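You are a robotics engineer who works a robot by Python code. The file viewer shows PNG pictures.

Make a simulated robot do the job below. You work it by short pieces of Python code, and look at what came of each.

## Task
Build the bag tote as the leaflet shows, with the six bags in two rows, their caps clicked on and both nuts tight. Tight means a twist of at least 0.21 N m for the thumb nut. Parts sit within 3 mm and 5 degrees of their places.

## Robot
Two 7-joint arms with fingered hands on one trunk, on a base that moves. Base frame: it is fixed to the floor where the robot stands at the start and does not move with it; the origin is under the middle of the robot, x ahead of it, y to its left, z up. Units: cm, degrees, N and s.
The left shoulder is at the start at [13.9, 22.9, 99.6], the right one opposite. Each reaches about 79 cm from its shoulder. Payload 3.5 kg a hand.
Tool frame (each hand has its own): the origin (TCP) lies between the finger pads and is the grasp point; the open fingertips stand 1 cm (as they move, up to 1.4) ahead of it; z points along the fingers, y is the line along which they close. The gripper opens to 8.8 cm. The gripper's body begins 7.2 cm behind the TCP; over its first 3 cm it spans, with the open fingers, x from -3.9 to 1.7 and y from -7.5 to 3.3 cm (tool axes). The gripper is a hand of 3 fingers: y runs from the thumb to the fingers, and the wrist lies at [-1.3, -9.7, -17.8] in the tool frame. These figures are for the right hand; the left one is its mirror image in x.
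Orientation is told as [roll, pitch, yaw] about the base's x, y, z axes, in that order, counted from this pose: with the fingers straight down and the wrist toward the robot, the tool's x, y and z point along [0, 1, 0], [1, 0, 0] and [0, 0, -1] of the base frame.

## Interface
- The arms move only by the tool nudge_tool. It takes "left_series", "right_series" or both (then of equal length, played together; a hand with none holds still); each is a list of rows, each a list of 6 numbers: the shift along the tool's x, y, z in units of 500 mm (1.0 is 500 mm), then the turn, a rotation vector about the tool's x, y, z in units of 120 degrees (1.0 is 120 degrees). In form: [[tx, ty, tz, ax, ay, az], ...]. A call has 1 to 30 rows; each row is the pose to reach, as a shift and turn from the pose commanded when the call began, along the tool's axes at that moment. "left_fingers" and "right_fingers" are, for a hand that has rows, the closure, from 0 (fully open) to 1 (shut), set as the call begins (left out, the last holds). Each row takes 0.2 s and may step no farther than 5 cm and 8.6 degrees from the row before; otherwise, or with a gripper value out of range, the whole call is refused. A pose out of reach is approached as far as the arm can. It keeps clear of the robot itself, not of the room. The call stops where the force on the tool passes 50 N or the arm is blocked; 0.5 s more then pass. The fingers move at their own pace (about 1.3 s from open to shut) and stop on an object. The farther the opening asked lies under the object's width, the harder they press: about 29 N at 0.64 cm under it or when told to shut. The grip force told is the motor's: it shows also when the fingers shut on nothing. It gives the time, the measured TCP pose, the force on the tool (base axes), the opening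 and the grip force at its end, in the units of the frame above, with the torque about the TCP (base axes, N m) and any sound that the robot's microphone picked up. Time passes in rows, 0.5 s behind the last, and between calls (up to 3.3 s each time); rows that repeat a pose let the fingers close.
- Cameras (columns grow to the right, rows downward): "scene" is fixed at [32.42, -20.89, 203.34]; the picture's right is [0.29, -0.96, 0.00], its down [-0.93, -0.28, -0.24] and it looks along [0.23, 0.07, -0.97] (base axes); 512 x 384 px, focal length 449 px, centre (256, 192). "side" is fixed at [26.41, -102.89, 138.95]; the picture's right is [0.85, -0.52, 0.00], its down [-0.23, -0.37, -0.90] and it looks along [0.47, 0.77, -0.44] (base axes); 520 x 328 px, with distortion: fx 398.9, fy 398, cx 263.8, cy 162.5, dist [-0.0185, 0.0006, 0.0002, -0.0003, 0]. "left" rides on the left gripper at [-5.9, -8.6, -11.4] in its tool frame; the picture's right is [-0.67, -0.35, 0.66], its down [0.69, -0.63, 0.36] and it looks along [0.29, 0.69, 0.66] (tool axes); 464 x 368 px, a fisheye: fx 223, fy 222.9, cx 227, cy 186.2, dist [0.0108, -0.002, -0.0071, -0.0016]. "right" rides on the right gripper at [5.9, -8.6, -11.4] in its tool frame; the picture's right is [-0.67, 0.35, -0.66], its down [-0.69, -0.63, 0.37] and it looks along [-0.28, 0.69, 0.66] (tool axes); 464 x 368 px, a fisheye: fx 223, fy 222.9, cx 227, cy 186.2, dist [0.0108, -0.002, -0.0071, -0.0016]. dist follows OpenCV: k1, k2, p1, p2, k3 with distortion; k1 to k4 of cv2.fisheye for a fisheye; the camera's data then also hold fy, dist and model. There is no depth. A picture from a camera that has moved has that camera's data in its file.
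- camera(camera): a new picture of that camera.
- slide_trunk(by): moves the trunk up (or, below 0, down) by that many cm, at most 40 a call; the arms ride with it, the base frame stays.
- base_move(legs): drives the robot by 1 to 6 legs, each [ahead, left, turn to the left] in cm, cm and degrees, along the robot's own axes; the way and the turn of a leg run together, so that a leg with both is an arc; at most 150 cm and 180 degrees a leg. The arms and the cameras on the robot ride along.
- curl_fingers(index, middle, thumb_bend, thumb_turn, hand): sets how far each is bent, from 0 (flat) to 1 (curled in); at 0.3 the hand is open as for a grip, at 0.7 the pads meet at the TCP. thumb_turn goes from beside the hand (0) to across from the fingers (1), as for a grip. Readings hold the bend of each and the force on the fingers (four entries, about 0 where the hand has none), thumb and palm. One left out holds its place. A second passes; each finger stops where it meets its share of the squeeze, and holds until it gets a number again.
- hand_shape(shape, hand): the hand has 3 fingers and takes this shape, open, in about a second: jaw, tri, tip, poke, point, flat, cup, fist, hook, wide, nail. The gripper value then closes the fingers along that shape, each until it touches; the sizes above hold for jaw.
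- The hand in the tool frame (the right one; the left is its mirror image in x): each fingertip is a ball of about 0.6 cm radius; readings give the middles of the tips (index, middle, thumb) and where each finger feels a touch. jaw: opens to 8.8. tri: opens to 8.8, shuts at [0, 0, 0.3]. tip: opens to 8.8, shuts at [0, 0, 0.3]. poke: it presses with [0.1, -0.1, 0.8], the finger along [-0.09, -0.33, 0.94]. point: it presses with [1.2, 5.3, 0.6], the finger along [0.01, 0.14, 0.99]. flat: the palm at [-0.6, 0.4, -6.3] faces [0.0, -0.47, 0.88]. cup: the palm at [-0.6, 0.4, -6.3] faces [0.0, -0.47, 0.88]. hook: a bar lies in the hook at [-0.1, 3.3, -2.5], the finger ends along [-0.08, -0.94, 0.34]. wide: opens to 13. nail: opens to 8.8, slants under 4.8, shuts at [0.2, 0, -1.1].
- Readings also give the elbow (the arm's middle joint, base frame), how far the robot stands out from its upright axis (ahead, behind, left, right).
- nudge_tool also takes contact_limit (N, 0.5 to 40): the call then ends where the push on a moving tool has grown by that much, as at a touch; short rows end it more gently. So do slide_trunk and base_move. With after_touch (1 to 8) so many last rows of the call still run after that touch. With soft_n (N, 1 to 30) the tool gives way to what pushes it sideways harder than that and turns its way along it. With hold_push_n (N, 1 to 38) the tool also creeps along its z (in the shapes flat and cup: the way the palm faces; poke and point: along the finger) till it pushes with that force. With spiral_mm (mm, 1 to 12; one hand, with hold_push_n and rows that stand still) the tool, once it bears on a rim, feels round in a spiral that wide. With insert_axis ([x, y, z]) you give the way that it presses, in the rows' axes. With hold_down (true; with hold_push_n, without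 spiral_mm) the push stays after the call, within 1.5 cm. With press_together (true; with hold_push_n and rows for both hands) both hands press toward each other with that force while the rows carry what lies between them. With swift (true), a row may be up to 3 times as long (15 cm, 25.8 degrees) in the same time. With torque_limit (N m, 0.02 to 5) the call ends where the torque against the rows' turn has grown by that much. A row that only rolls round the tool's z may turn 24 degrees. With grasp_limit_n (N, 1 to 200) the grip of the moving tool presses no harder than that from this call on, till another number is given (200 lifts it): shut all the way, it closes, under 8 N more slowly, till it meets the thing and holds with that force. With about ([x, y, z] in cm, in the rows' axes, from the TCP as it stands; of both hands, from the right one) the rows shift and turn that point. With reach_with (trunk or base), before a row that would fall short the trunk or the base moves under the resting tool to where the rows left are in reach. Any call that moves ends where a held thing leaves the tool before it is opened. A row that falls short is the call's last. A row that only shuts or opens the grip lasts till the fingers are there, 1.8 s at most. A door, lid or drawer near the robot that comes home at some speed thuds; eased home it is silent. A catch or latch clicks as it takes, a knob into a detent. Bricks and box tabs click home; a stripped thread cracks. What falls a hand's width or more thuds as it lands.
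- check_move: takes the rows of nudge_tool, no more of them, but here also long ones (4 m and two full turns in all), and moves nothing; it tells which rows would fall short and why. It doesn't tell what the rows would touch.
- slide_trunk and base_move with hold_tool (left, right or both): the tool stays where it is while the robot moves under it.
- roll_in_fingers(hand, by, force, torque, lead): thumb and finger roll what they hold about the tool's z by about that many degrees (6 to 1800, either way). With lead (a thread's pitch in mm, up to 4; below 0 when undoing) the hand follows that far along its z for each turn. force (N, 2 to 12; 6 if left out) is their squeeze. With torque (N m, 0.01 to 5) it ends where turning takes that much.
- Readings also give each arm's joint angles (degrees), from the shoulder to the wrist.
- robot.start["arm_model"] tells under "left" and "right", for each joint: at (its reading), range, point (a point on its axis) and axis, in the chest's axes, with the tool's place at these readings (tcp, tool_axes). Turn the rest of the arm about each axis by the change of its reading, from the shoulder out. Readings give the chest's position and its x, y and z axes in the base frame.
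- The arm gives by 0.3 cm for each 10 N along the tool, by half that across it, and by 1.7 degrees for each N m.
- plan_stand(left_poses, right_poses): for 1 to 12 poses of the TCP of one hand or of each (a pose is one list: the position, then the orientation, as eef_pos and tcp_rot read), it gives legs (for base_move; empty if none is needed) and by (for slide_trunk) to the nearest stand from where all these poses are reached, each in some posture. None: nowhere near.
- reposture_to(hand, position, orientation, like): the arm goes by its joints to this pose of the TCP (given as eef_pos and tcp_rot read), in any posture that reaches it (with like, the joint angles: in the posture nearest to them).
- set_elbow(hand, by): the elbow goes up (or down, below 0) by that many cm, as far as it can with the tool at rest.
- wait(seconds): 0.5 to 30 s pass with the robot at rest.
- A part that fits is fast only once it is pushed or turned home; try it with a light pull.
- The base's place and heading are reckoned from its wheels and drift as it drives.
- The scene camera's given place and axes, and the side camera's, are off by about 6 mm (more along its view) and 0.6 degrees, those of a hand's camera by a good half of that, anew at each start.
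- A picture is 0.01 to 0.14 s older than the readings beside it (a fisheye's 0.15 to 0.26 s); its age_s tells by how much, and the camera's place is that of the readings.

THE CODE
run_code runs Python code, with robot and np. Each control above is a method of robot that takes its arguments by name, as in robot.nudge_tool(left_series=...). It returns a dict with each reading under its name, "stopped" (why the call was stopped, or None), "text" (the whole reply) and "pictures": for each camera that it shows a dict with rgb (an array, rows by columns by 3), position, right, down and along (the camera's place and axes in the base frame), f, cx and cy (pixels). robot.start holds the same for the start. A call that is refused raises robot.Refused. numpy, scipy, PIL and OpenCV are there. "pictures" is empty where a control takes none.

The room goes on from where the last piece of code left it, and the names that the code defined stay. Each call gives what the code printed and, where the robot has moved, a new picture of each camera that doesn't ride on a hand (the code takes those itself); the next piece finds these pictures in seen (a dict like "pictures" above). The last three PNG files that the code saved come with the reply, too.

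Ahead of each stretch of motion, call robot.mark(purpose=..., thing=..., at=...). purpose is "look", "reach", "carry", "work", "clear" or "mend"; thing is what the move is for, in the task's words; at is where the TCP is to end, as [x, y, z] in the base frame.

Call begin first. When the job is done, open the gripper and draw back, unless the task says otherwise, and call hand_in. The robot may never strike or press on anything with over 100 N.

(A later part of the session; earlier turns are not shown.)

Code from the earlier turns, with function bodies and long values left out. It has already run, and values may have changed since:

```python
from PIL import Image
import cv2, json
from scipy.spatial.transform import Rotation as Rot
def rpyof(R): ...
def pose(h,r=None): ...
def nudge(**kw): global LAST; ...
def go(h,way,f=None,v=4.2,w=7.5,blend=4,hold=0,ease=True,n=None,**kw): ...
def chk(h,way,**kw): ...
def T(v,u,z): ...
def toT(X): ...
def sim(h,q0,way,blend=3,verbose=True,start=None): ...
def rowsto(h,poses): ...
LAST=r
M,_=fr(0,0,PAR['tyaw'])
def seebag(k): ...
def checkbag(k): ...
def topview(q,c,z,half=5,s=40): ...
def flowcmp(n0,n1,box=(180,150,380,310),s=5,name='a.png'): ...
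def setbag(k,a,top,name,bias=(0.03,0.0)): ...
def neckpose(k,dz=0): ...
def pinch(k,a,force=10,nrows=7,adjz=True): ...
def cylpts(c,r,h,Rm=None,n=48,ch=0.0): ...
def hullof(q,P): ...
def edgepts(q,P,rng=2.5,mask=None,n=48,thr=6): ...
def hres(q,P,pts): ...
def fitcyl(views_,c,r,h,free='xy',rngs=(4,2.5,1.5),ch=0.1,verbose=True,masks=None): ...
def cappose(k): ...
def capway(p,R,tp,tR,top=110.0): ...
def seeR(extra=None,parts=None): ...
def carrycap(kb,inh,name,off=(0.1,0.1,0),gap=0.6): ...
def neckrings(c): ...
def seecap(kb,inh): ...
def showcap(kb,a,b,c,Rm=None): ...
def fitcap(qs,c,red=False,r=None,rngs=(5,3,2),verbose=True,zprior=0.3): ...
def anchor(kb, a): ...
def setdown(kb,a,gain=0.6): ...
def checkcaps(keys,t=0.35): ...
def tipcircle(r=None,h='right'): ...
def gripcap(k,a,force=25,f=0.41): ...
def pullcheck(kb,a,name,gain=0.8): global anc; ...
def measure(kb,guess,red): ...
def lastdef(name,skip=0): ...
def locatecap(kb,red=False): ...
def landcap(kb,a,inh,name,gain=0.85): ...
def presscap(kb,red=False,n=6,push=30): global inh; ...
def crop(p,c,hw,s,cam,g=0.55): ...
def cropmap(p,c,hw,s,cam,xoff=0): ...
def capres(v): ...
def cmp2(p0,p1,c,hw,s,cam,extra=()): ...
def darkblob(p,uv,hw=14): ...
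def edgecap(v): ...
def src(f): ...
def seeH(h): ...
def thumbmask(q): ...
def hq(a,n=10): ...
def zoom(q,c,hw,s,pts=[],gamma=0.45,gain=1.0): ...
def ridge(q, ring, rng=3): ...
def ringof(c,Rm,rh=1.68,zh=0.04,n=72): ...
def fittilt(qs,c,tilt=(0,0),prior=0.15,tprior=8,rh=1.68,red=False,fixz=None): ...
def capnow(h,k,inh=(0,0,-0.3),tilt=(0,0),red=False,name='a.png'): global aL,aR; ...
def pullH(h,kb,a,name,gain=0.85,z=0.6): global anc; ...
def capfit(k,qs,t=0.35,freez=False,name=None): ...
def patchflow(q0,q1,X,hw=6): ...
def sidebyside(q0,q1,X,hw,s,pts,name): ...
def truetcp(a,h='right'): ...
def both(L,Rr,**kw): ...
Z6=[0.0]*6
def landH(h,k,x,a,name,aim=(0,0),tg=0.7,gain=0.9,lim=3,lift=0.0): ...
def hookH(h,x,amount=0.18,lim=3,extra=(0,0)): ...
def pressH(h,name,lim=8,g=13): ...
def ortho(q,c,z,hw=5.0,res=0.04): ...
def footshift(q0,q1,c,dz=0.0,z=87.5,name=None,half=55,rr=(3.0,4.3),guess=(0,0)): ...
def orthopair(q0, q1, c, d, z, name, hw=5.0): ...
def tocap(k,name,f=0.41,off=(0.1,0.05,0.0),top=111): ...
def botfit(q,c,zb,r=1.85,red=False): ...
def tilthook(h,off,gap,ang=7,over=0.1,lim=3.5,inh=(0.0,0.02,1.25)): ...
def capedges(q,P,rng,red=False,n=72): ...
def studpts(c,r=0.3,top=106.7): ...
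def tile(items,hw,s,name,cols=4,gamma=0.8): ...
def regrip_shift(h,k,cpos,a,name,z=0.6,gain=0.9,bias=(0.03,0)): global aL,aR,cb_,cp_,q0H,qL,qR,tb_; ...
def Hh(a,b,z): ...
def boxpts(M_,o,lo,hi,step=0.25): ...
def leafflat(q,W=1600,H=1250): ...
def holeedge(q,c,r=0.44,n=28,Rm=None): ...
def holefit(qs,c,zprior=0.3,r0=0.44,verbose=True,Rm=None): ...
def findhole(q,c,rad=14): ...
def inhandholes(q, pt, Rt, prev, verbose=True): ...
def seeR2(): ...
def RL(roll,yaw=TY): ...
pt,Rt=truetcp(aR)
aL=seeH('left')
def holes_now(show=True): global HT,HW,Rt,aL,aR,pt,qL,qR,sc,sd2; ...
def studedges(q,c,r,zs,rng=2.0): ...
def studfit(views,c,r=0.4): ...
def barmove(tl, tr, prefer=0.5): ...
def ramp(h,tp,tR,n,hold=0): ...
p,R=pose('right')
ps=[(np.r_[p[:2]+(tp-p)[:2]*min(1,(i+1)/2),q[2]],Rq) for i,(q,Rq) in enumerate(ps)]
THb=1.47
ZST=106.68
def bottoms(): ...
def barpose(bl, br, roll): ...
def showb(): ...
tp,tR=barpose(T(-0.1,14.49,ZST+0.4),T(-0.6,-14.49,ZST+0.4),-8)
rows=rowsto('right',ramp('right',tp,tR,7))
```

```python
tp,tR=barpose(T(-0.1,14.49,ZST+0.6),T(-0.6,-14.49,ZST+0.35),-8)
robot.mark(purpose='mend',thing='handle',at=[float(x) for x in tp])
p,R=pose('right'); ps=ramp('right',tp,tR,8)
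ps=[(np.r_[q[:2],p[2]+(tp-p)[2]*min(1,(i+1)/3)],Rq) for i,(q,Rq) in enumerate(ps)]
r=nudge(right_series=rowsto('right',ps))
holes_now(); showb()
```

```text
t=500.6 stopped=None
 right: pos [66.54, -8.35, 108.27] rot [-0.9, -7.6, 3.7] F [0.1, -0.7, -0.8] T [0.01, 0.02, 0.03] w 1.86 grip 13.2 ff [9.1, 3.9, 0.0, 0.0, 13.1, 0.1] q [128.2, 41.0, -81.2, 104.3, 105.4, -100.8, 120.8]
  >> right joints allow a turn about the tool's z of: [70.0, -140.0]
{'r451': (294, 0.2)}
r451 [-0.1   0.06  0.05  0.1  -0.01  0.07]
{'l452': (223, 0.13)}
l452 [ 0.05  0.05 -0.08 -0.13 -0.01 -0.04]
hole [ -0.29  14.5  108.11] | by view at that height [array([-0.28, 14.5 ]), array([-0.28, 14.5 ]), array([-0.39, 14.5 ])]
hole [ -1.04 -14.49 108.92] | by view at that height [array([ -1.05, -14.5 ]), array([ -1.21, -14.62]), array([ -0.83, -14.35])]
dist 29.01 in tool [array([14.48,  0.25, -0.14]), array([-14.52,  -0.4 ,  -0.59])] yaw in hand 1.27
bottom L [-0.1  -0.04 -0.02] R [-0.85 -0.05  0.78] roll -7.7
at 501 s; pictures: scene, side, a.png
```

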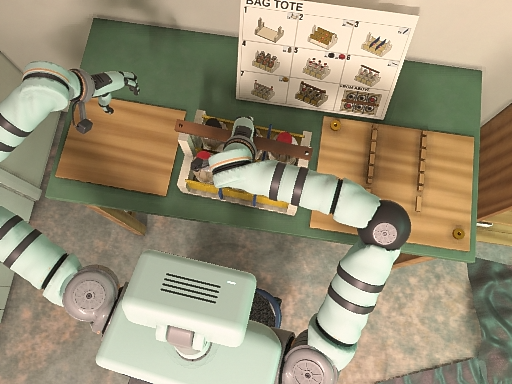

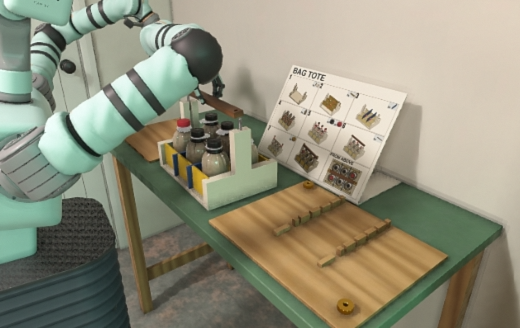

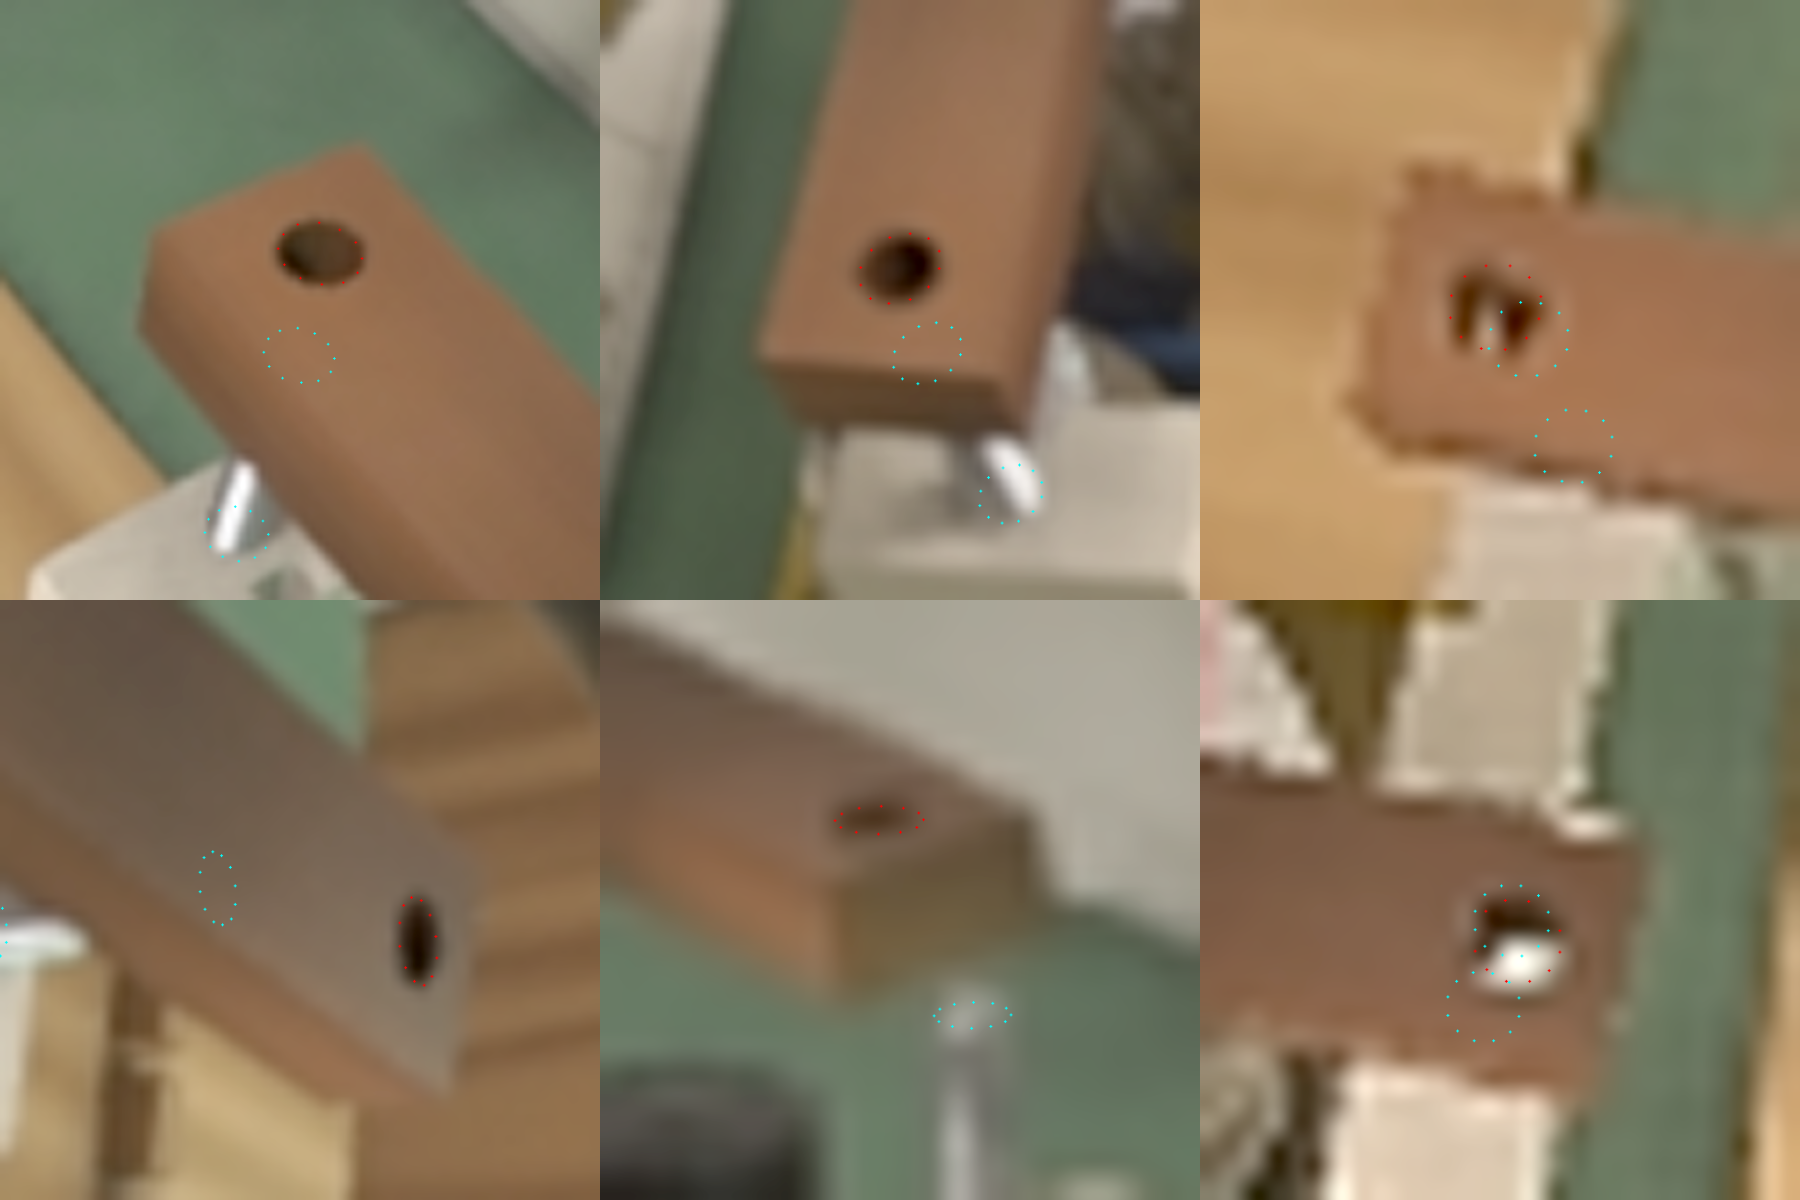

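```python
p,R=pose('right'); tp=p+M@np.array([0.24,0.05,-0.25])
robot.mark(purpose='work',thing='handle',at=[float(x) for x in tp])
r=nudge(right_series=rowsto('right',ramp('right',tp,R,7)),contact_limit=3)
holes_now(); showb()
```

```text
t=502.2 stopped=None
 right: pos [66.56, -8.43, 108.12] rot [-1.0, -7.6, 3.7] F [1.1, -0.1, -1.0] T [-0.02, 0.04, -0.01] w 1.72 grip 12.5 ff [9.4, 4.0, 0.0, 0.0, 13.4, 0.0] q [127.9, 40.8, -81.3, 104.1, 105.0, -100.6, 120.6]
  >> right joints allow a turn about the tool's z of: [70.0, -140.0]
{'r453': (275, 0.2)}
r453 [-0.26  0.04  0.01  0.08  0.03  0.08]
{'l454': (225, 0.14)}
l454 [ 0.05  0.07 -0.07 -0.12 -0.01 -0.04]
hole [ -1.19  14.57 108.1 ] | by view at that height [array([-1.19, 14.57]), array([-1.47, 14.57]), array([-1.  , 14.54])]
hole [  0.12 -14.39 108.46] | by view at that height [array([  0.19, -14.4 ]), array([ -0.07, -14.47]), array([  0.05, -14.5 ])]
dist 28.99 in tool [array([14.46, -0.74, -0.48]), array([-14.5 ,   0.56,  -0.19])] yaw in hand -2.57
bottom L [-0.99  0.07 -0.04] R [0.31 0.09 0.32] roll -7.7
at 502 s; pictures: scene, side, a.png
```

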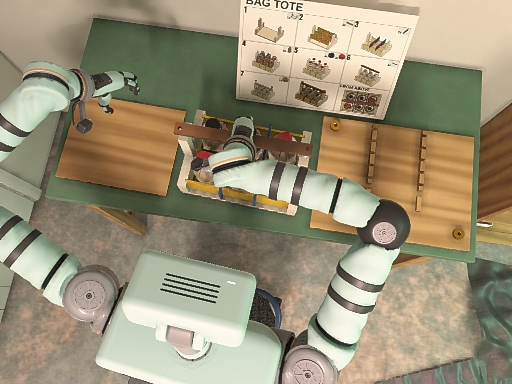

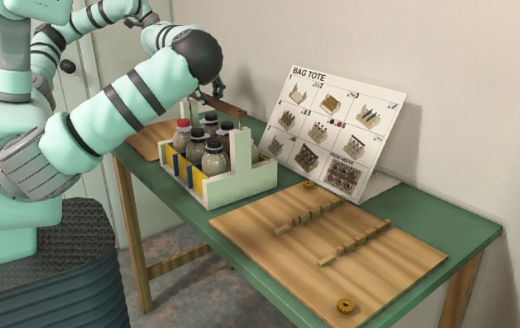

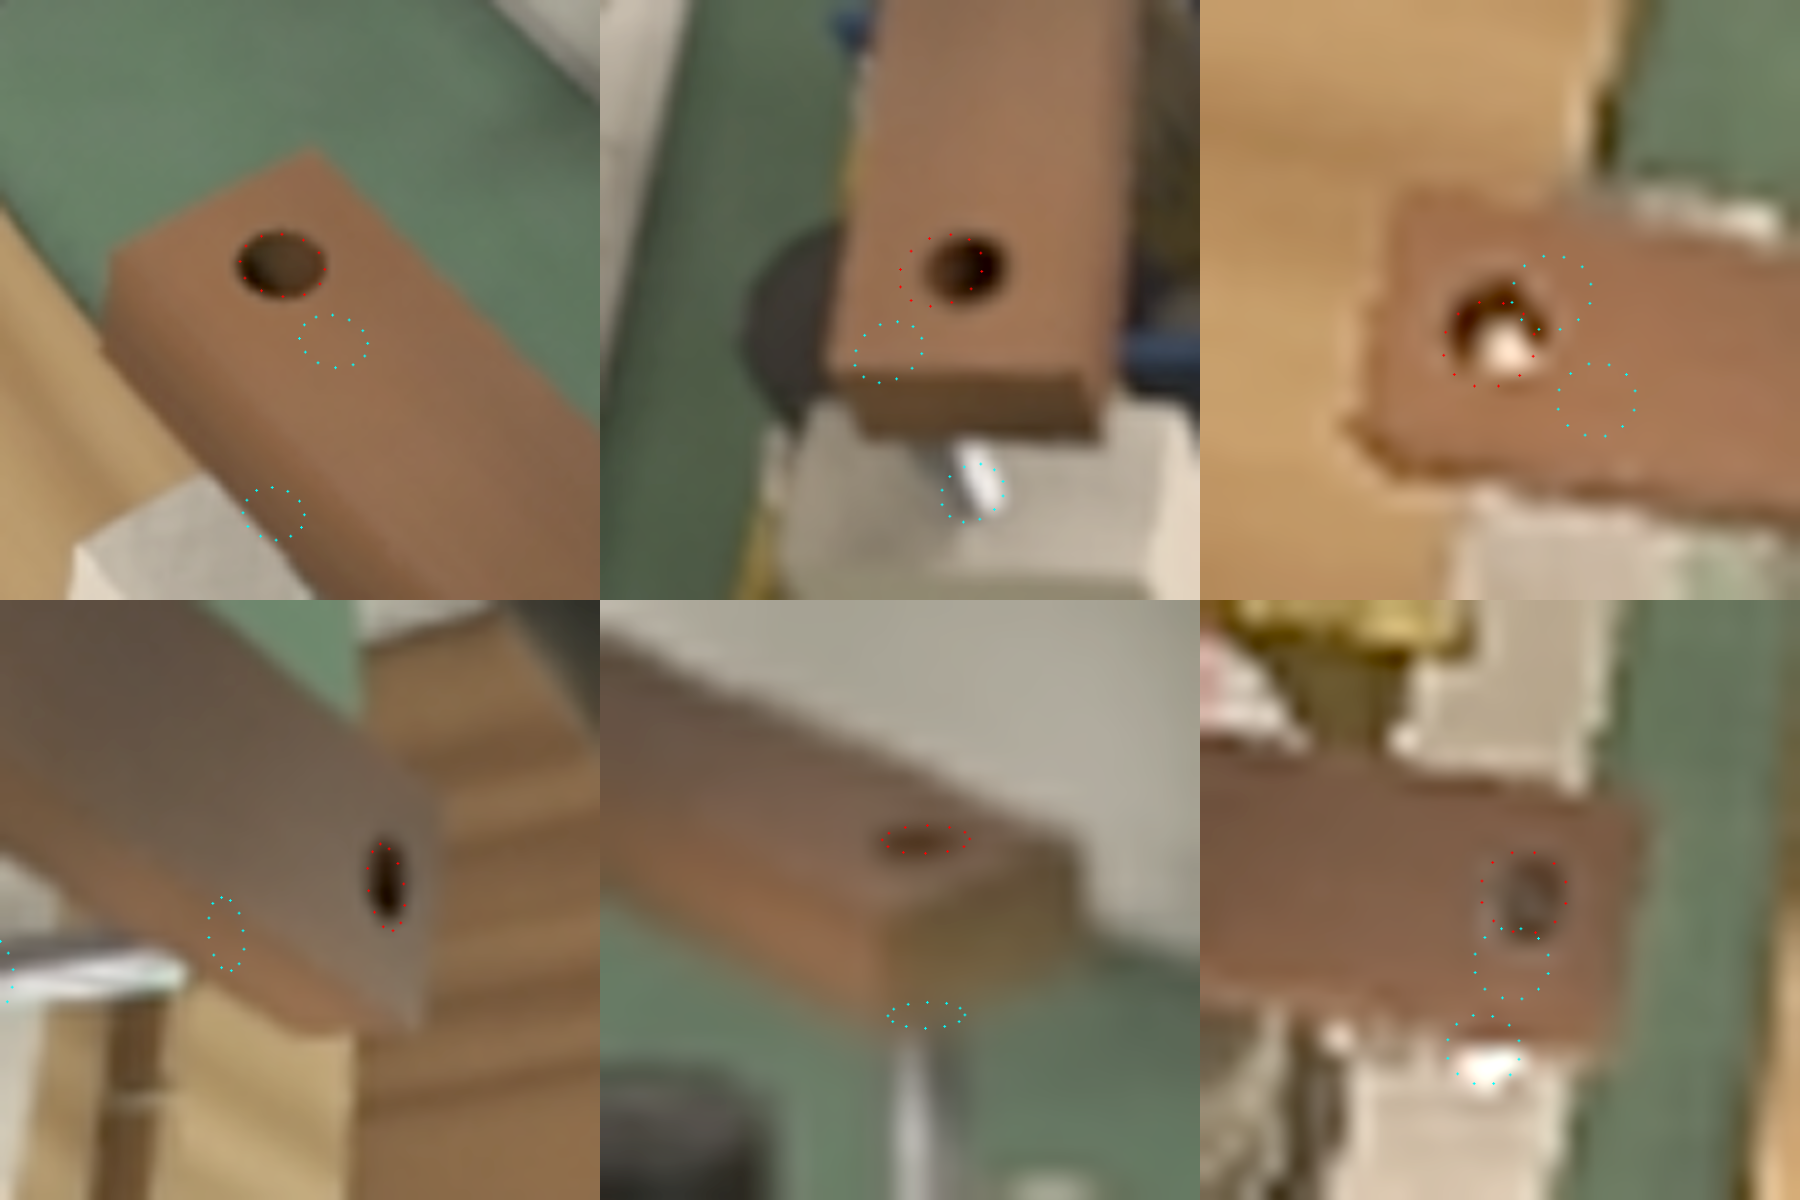

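```python
print(pose('left'), LAST['right_fingertips'], LAST['left_opening'] if 'left_opening' in LAST else [k for k in LAST])
```

```text
(array([ 66.05,  18.83, 112.97]), array([[ 0.5 ,  0.87,  0.  ],
       [ 0.87, -0.5 , -0.  ],
       [-0.  ,  0.  , -1.  ]])) [[0.5, 1.39, 0.41], [-0.8, 1.5, 0.31], [-0.08, -1.92, 0.34]] ['stopped', 'text', 'clock', 'left_eef_pos', 'left_tcp_rot', 'left_ft_force', 'left_ft_torque', 'left_width', 'left_gripper_force', 'left_shape', 'left_bend', 'left_finger forces', 'left_fingertips', 'left_joint angles', 'left_elbow', 'right_eef_pos', 'right_tcp_rot', 'right_ft_force', 'right_ft_torque', 'right_width', 'right_gripper_force', 'right_shape', 'right_bend', 'right_finger forces', 'right_fingertips', 'right_touch', 'right_joint angles', 'right_elbow', "right joints allow a turn about the tool's z of", 'trunk travel left (down, up)', 'robot x, y, heading', 'stands out', 'chest position', 'chest axes', 'pictures']
at 502 s; pictures: none, as the robot has not moved
```

```python
def RLp(roll,pit): return Rot.from_rotvec(M@[0,np.radians(pit),0]).as_matrix()@RL(roll)
SPH=[('tips',(0,0,0),2.5),('knuckle',(-.5,2.5,-5.5),2.5),('palm',(-1,-3,-9),3.2),('flange',(-1.3,-7,-13),4.2),('wrist',(-1.3,-9.7,-17.8),4.8),('cam',(5.9,-8.6,-11.4),2.4)]
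def hh(pl,Rl,pr,Rr):
    o=[(round(float(np.linalg.norm(pl+Rl@(np.array(a)*[-1,1,1])-pr-Rr@np.array(b))-ra-rb),1),na,nb) for na,a,ra in SPH for nb,b,rb in SPH]; return sorted(o)[:3]
pr,Rr_=pose('right'); print(LAST['left_joint angles'],LAST['left_width'])
for roll in (20,25,30,35):
    RG=RLp(roll,-7.7); G=T(-0.45,13.4,107.5)-RG@np.array([0,-0.15,0.4])
    way=[(G-RG[:,2]*5,RG),(G,RG)]
    print(roll,G,rpyof(RG),hh(G,RG,pr,Rr_)); sim('left',LAST['left_joint angles'],way); chk('left',way)
```

```text
[107.2, 97.6, -65.7, 104.2, 135.1, -85.8, 31.2] 5.52
20 [ 65.84   5.18 107.89] [-20.    -7.7    3.69] [(1.2, 'cam', 'cam'), (6.6, 'cam', 'flange'), (6.7, 'flange', 'cam')]
[108.  89. -71. 129.  97. -73. 104.] elbow [ 39.08  36.65 120.21] min clear [34.4 21.6 16.2 15. ] margin 15
left check: every row is in reach
left fingertips at the last pose, as now bent (base frame): [[69.1, 4.8, 108.1], [69.1, 6.2, 107.8], [62.5, 4.9, 107.2]]
25 [ 65.84   5.22 107.88] [-25.    -7.7    3.69] [(2.4, 'cam', 'cam'), (7.7, 'cam', 'flange'), (7.7, 'flange', 'cam')]
[106.  91. -70. 129.  95. -66. 103.] elbow [ 37.94  37.41 119.74] min clear [35.2 21.5 16.1 14.9] margin 15
left check: every row is in reach
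left fingertips at the last pose, as now bent (base frame): [[69.1, 4.8, 108.2], [69.1, 6.1, 107.7], [62.5, 4.9, 107.2]]
30 [ 65.84   5.25 107.86] [-30.    -7.7    3.69] [(3.5, 'cam', 'cam'), (8.7, 'tips', 'tips'), (8.8, 'cam', 'flange')]
[103.  94. -70. 130.  93. -59. 101.] elbow [ 36.82  38.06 119.35] min clear [36.  21.4 15.9 14.8] margin 14
left check: every row is in reach
left fingertips at the last pose, as now bent (base frame): [[69.1, 4.8, 108.2], [69.1, 6.1, 107.6], [62.5, 4.9, 107.1]]
35 [ 65.84   5.28 107.84] [-35.    -7.7    3.69] [(4.6, 'cam', 'cam'), (8.7, 'tips', 'tips'), (9.7, 'flange', 'cam')]
[101.  96. -70. 130.  92. -51.  99.] elbow [ 35.78  38.59 119.02] min clear [36.7 21.3 15.8 14.6] margin 14
left check: every row is in reach
left fingertips at the last pose, as now bent (base frame): [[69.1, 4.9, 108.3], [69.1, 6.1, 107.5], [62.5, 4.9, 107.1]]
at 502 s; pictures: scene, side
```

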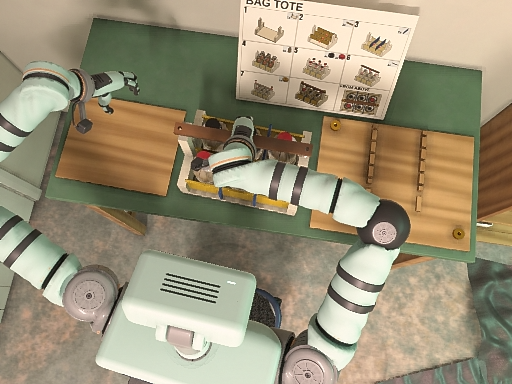

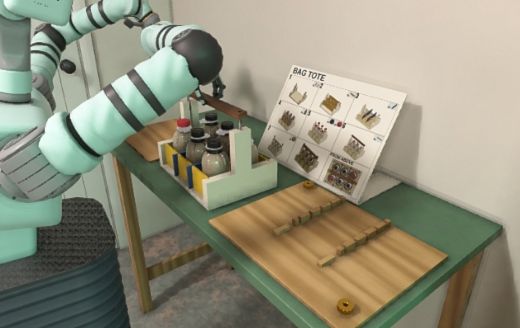

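```python
RG=RLp(27,-7.7); G=T(-0.45,13.8,107.55)-RG@np.array([0,-0.15,0.4])
way=[(G-RG[:,2]*4,RG),(G,RG)]
robot.mark(purpose='reach',thing='handle',at=[float(x) for x in G])
r=go('left',way,f=0.33,v=3.2,blend=3)
print(r['left_fingertips'])
aL1=robot.camera(camera='left')['pictures']['left']; aR1=robot.camera(camera='right')['pictures']['right']
Image.fromarray(np.hstack([cv2.resize(aL1['rgb'],None,fx=2,fy=2,interpolation=cv2.INTER_CUBIC),cv2.resize(aR1['rgb'],None,fx=2,fy=2,interpolation=cv2.INTER_CUBIC)])).save('a.png')
```

```text
t=504.7 stopped=None
 left: pos [65.82, 5.52, 107.87] rot [-26.8, -7.8, 3.6] F [-0.9, 0.3, 0.4] T [0.0, 0.02, -0.01] w 5.95 grip 0.1 ff [0.0, 0.1, 0.0, 0.0, 0.0, 0.0] q [102.7, 93.1, -67.9, 129.6, 94.7, -63.2, 100.9]
  >> left joints allow a turn about the tool's z of: [30.0, -100.0]
[[-0.54, 3.42, 0.38], [0.94, 3.53, 0.34], [0.06, -3.64, 0.3]]
at 505 s; pictures: scene, side, a.png
```

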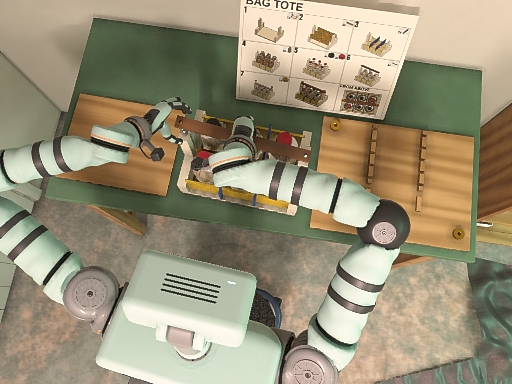

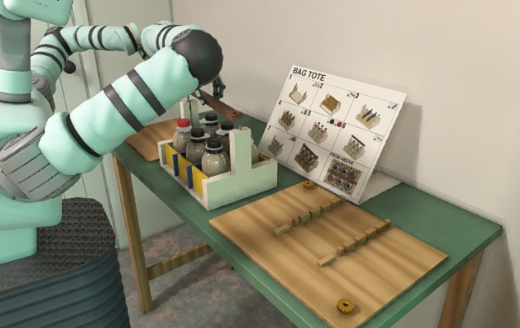

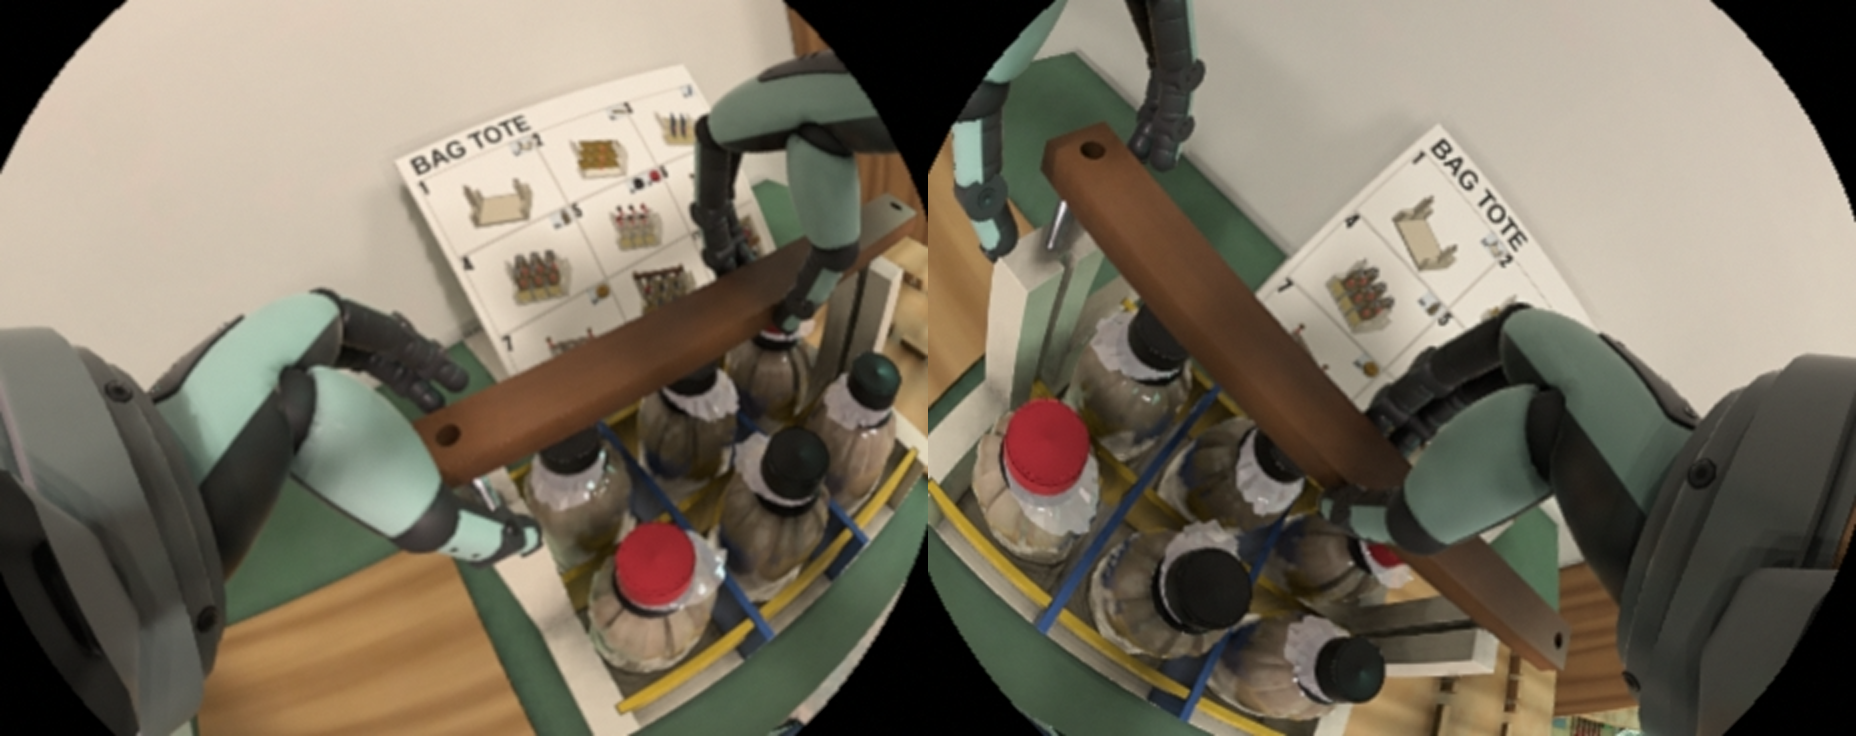

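```python
holes_now(); showb(); pl,Rl=truetcp(aL); print('left true',toT(pl),pl-pose('left')[0]); print([toT(pl+Rl@np.array(t)) for t in LAST['left_fingertips']])
```

```text
{'r455': (266, 0.17)}
r455 [-0.16 -0.01  0.05  0.09  0.14 -0.02]
{'l456': (180, 0.14)}
l456 [-0.04  0.1  -0.11 -0.11 -0.01  0.07]
hole [ -1.    15.34 107.68] | by view at that height [array([-1.01, 15.17]), array([-0.99, 15.34]), array([-0.25, 15.42])]
hole [ -1.35 -14.37 108.24] | by view at that height [array([ -1.38, -14.4 ]), array([ -1.47, -14.37]), array([ -1.08, -14.3 ])]
dist 29.72 in tool [array([15.25, -0.66, -0.01]), array([-14.47,  -0.98,  -0.16])] yaw in hand 0.62
bottom L [-0.8   0.82 -0.45] R [-1.15  0.09  0.1 ] roll -7.7
left true [ -0.48  14.13 107.96] [-0.16  0.25  0.09]
[array([  2.92,  13.48, 108.33]), array([  3.11,  14.82, 107.72]), array([ -4.05,  14.05, 107.18])]
at 505 s; pictures: a.png
```

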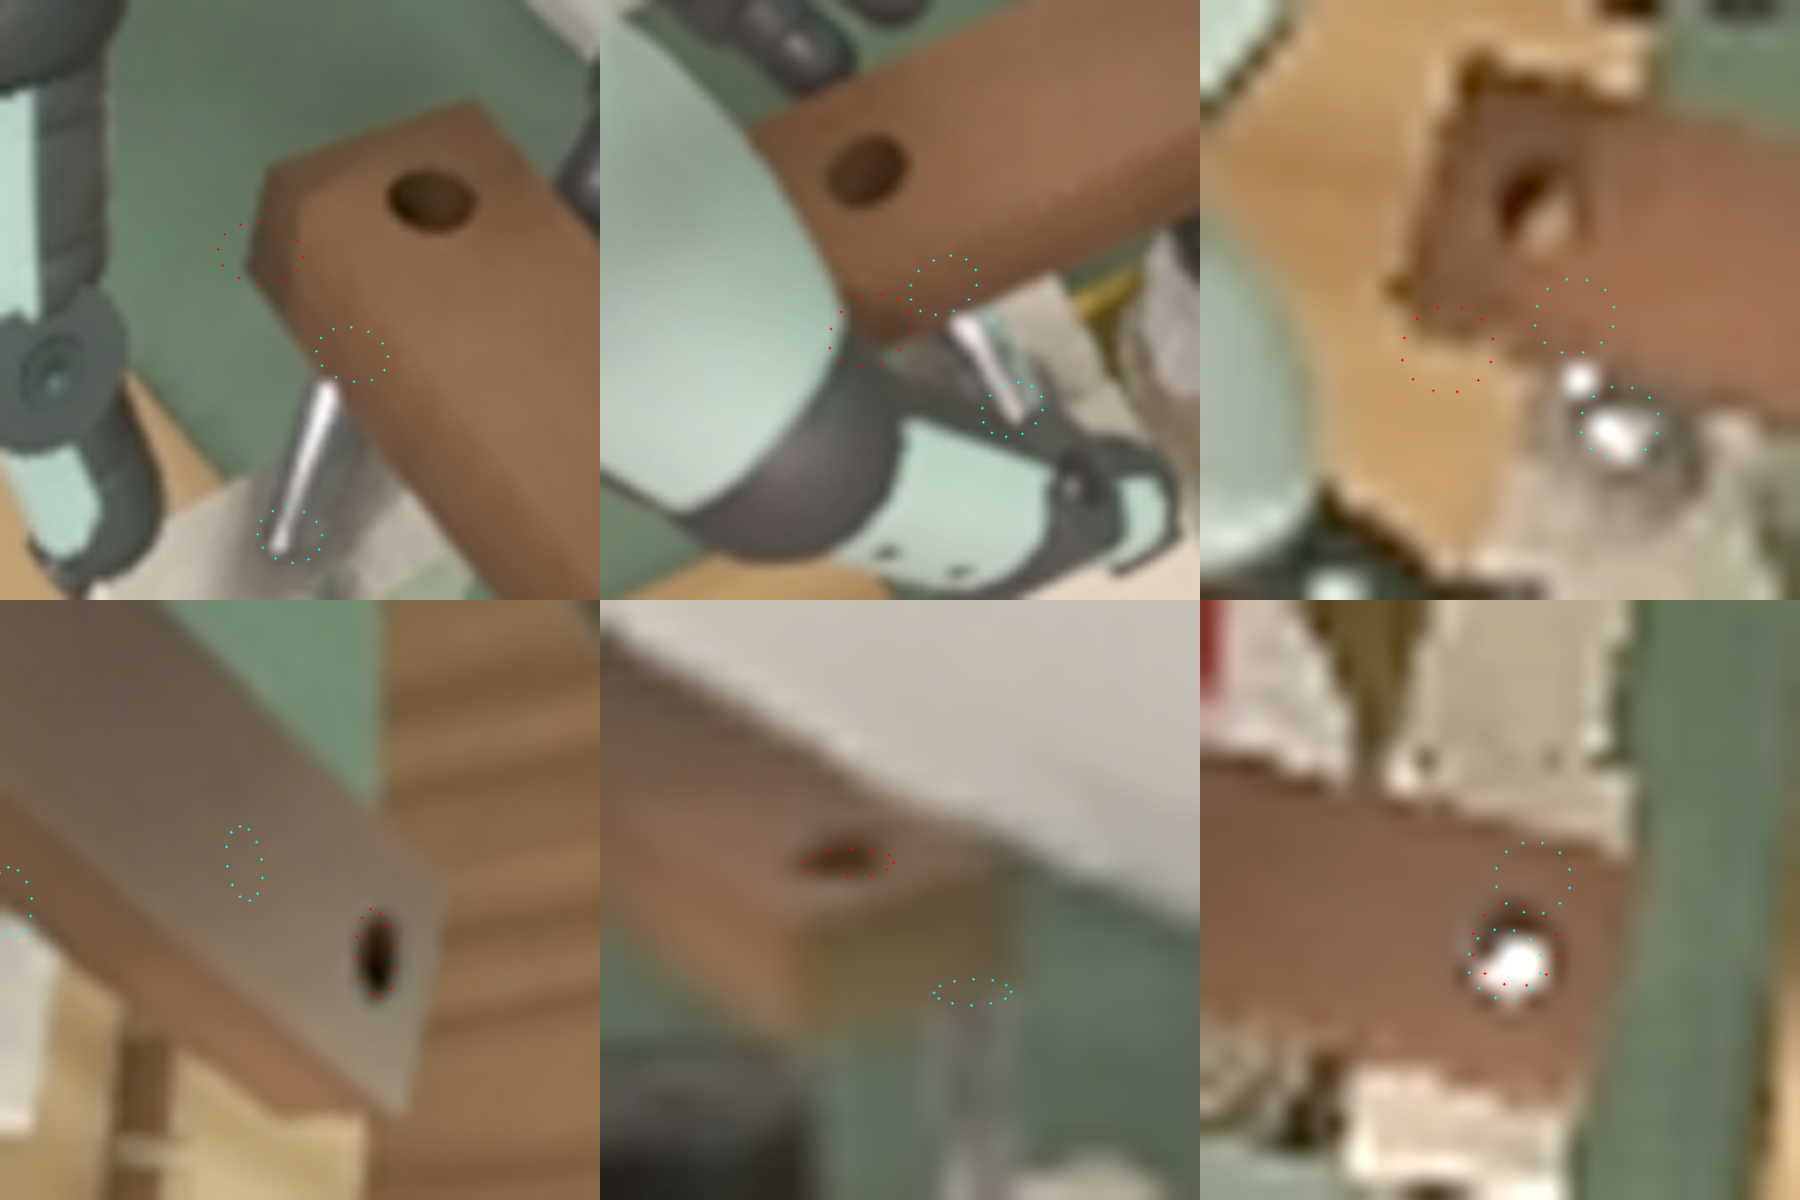

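```python
robot.mark(purpose='reach',thing='handle',at=[float(x) for x in pose('left')[0]])
r=nudge(left_series=[Z6],left_fingers=1,grasp_limit_n=9)
print(r['left_fingertips'],r.get('left_touch'),r['right_fingertips'],r['right_ft_force'])
HT=[np.array([14.5,-0.1,-0.36]),np.array([-14.5,-0.1,-0.36])]
holes_now(); showb()
```

```text
t=506.8 stopped=None
 left: pos [65.81, 5.55, 107.89] rot [-26.8, -7.8, 3.7] F [-0.2, -0.1, -0.4] T [0.03, 0.0, -0.05] w 1.93 grip 9.0 ff [4.5, 2.9, 0.0, 0.0, 7.9, 0.0] q [102.7, 93.1, -67.9, 129.6, 94.7, -63.2, 100.8]
  >> left joints allow a turn about the tool's z of: [30.0, -100.0]
[[-0.45, 1.39, 0.4], [0.96, 1.39, 0.36], [-0.03, -2.01, 0.3]] [[-0.48, 0.94, 0.4], [0.95, 1.1, 0.32], [0.04, -1.59, 0.25]] [[0.5, 1.39, 0.41], [-0.92, 1.39, 0.25], [-0.04, -1.93, 0.22]] [0.7, 0.8, -0.6]
{'r457': (280, 0.18)}
r457 [-0.17  0.03  0.06  0.13  0.14 -0.03]
{'l458': (186, 0.14)}
l458 [-0.02  0.1  -0.07 -0.13  0.    0.08]
hole [ -0.61  14.57 108.41] | by view at that height [array([-0.56, 14.58]), array([-0.68, 14.56]), array([-0.56, 14.56])]
hole [ -0.41 -14.42 108.23] | by view at that height [array([ -0.41, -14.42]), array([ -0.55, -14.43]), array([ -0.39, -14.44])]
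dist 28.98 in tool [array([14.46, -0.17, -0.69]), array([-14.51,  -0.04,  -0.04])] yaw in hand -0.26
bottom L [-0.41  0.09  0.27] R [-0.21  0.08  0.09] roll -7.7
at 507 s; pictures: scene, side, a.png
```

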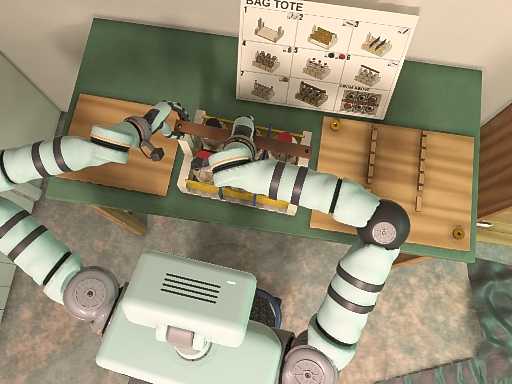

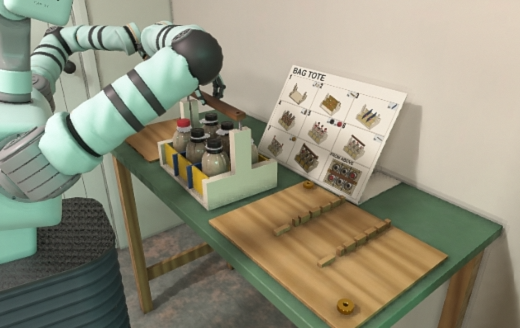

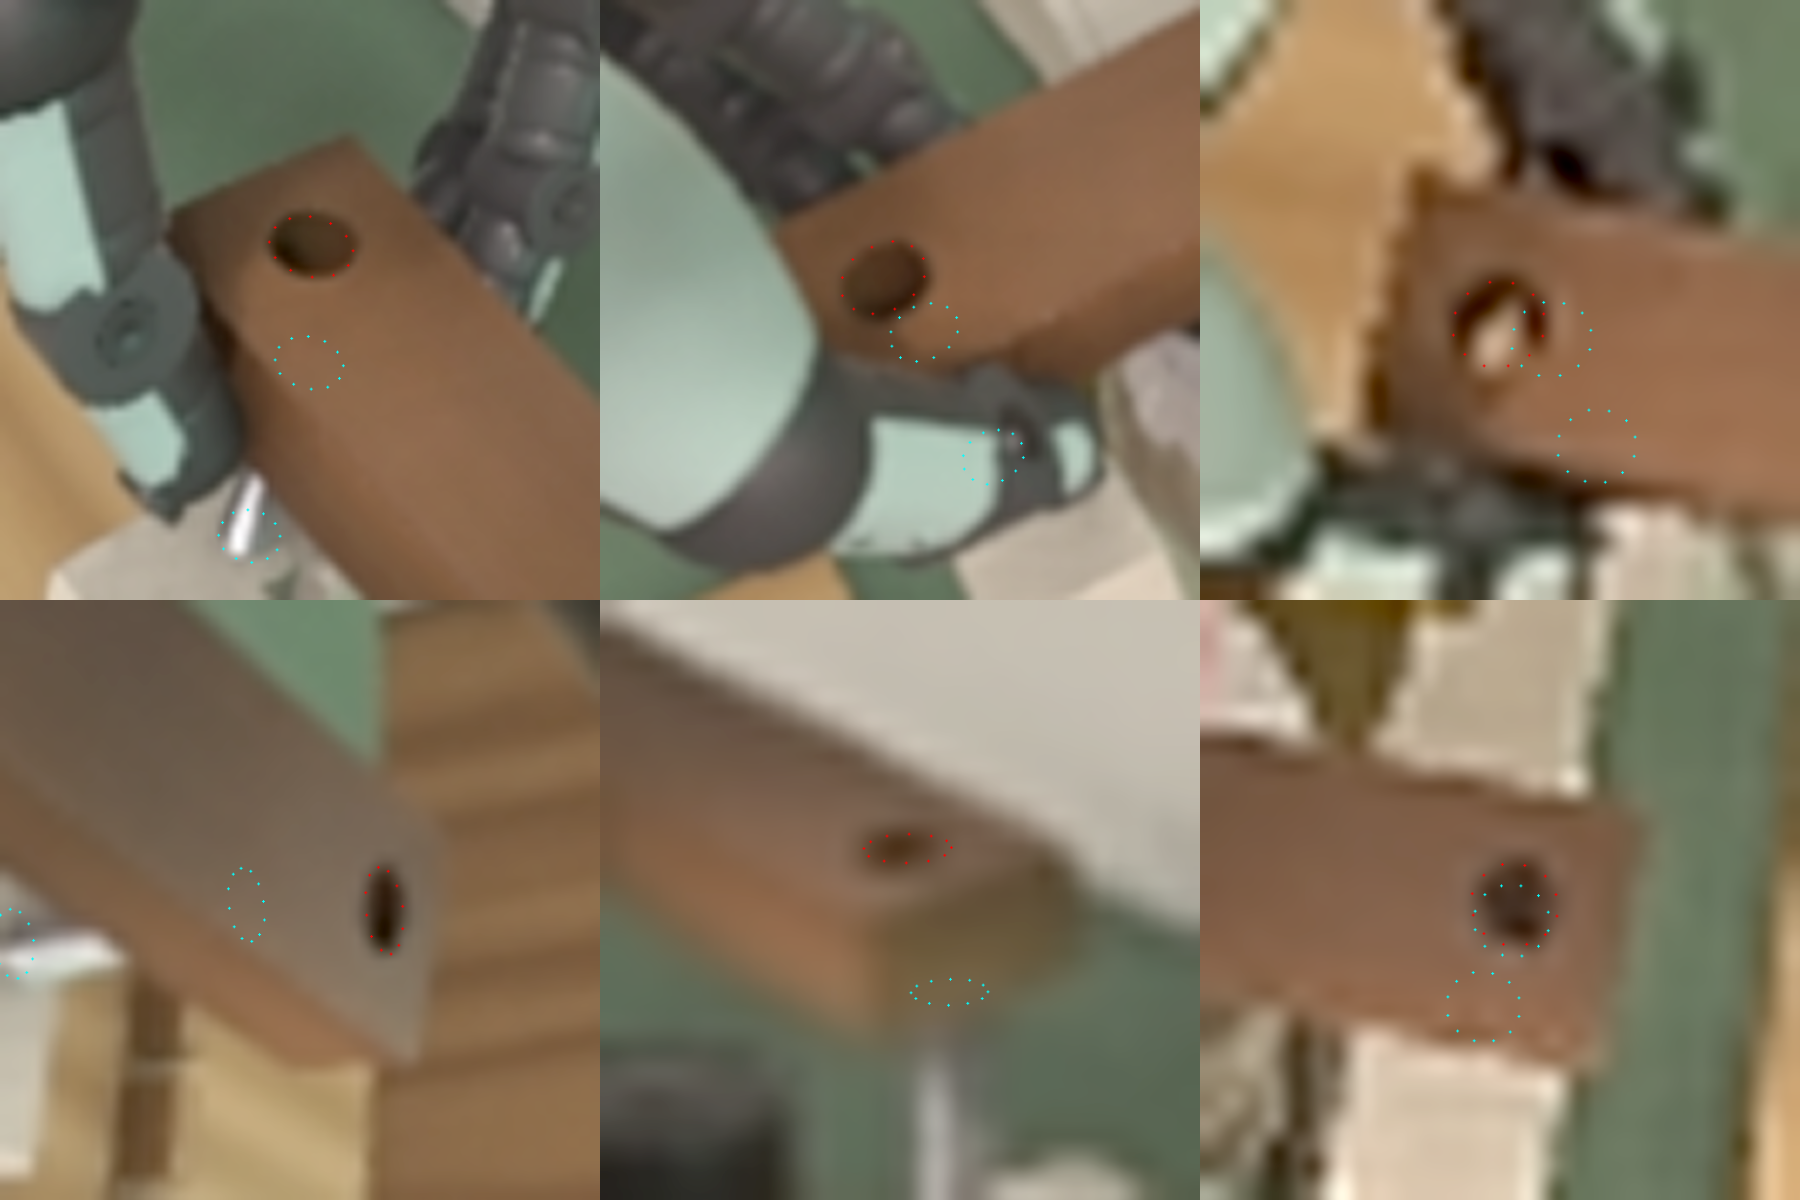

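```python
def barrows(keys,ns):
    # keys: list of (left bottom offset, right bottom offset, roll), offsets from the stud tips in the tote frame
    b0,b1,e,z=bottoms(); F0=np.c_[e,z,np.cross(e,z)]; O0=np.array([0,14.49,ZST]); O1=np.array([0,-14.49,ZST])
    K=[np.r_[toT(b0)-O0,toT(b1)-O1,-np.degrees(np.arcsin(z@M[:,0]))]]+[np.r_[a,b,c] for a,b,c in keys]; S=[]
    for a,b,n in zip(K[:-1],K[1:],ns): S+=[a+(b-a)*(i+1)/n for i in range(n)]
    out={'left':[],'right':[]}
    for s in S:
        bl,br=T(*(s[:3]+O0)),T(*(s[3:6]+O1)); e1=(bl-br)/np.linalg.norm(bl-br); z1=np.array([0,0,-1.]); z1=z1-e1*(z1@e1); z1/=np.linalg.norm(z1); z1=Rot.from_rotvec(e1*np.radians(s[6])).apply(z1)
        D=np.c_[e1,z1,np.cross(e1,z1)]@F0.T
        for h in out:
            p,R=pose(h); out[h].append(((bl+br)/2+D@(p-(b0+b1)/2),D@R))
    return rowsto('left',out['left']),rowsto('right',out['right']),out
L_,R_,o=barrows([((-0.2,0.02,0.1),(-0.25,0.01,0.55),-7.7),((0.03,0.02,0.0),(-0.25,0.01,0.7),-7.7),((0.05,0.02,-0.5),(-0.25,0.01,0.35),-7.7)],[2,4,5])
robot.mark(purpose='work',thing='handle',at=[float(x) for x in o['left'][-1][0]])
r=both(L_,R_,contact_limit=3)
holes_now(); showb()
```

```text
t=509.5 stopped=None
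 left: pos [66.21, 5.65, 107.1] rot [-28.7, -7.8, 2.9] F [0.1, 2.1, -0.4] T [0.01, 0.01, -0.01] w 1.89 grip 9.6 ff [5.6, 3.6, 0.1, 0.1, 9.3, 0.1] q [100.3, 93.5, -67.9, 129.2, 92.6, -58.8, 99.0]
 right: pos [67.05, -8.4, 107.71] rot [-3.3, -7.8, 3.2] F [-0.2, -1.1, -0.2] T [-0.02, 0.01, 0.01] w 1.8 grip 12.8 ff [9.1, 3.8, 0.1, 0.1, 12.9, 0.0] q [128.8, 39.2, -82.7, 102.5, 105.8, -102.2, 120.7]
  >> left joints allow a turn about the tool's z of: [30.0, -100.0] | right joints allow a turn about the tool's z of: [70.0, -140.0]
{'r459': (271, 0.21)}
r459 [-0.12  0.12 -0.09  0.15  0.2   0.01]
{'l460': (197, 0.13)}
l460 [-0.08  0.05 -0.08 -0.08  0.01  0.1 ]
hole [ -0.09  14.53 107.72] | by view at that height [array([-0.14, 14.51]), array([-0.05, 14.54]), array([-0.19, 14.56])]
hole [ -0.42 -14.48 108.36] | by view at that height [array([ -0.44, -14.46]), array([ -0.44, -14.4 ]), array([ -0.38, -14.47])]
dist 29.01 in tool [array([14.42, -0.07, -0.92]), array([-14.57,  -0.09,   0.16])] yaw in hand 0.03
bottom L [ 0.11  0.01 -0.41] R [-0.21 -0.02  0.22] roll -8.0
at 510 s; pictures: scene, side, a.png
```

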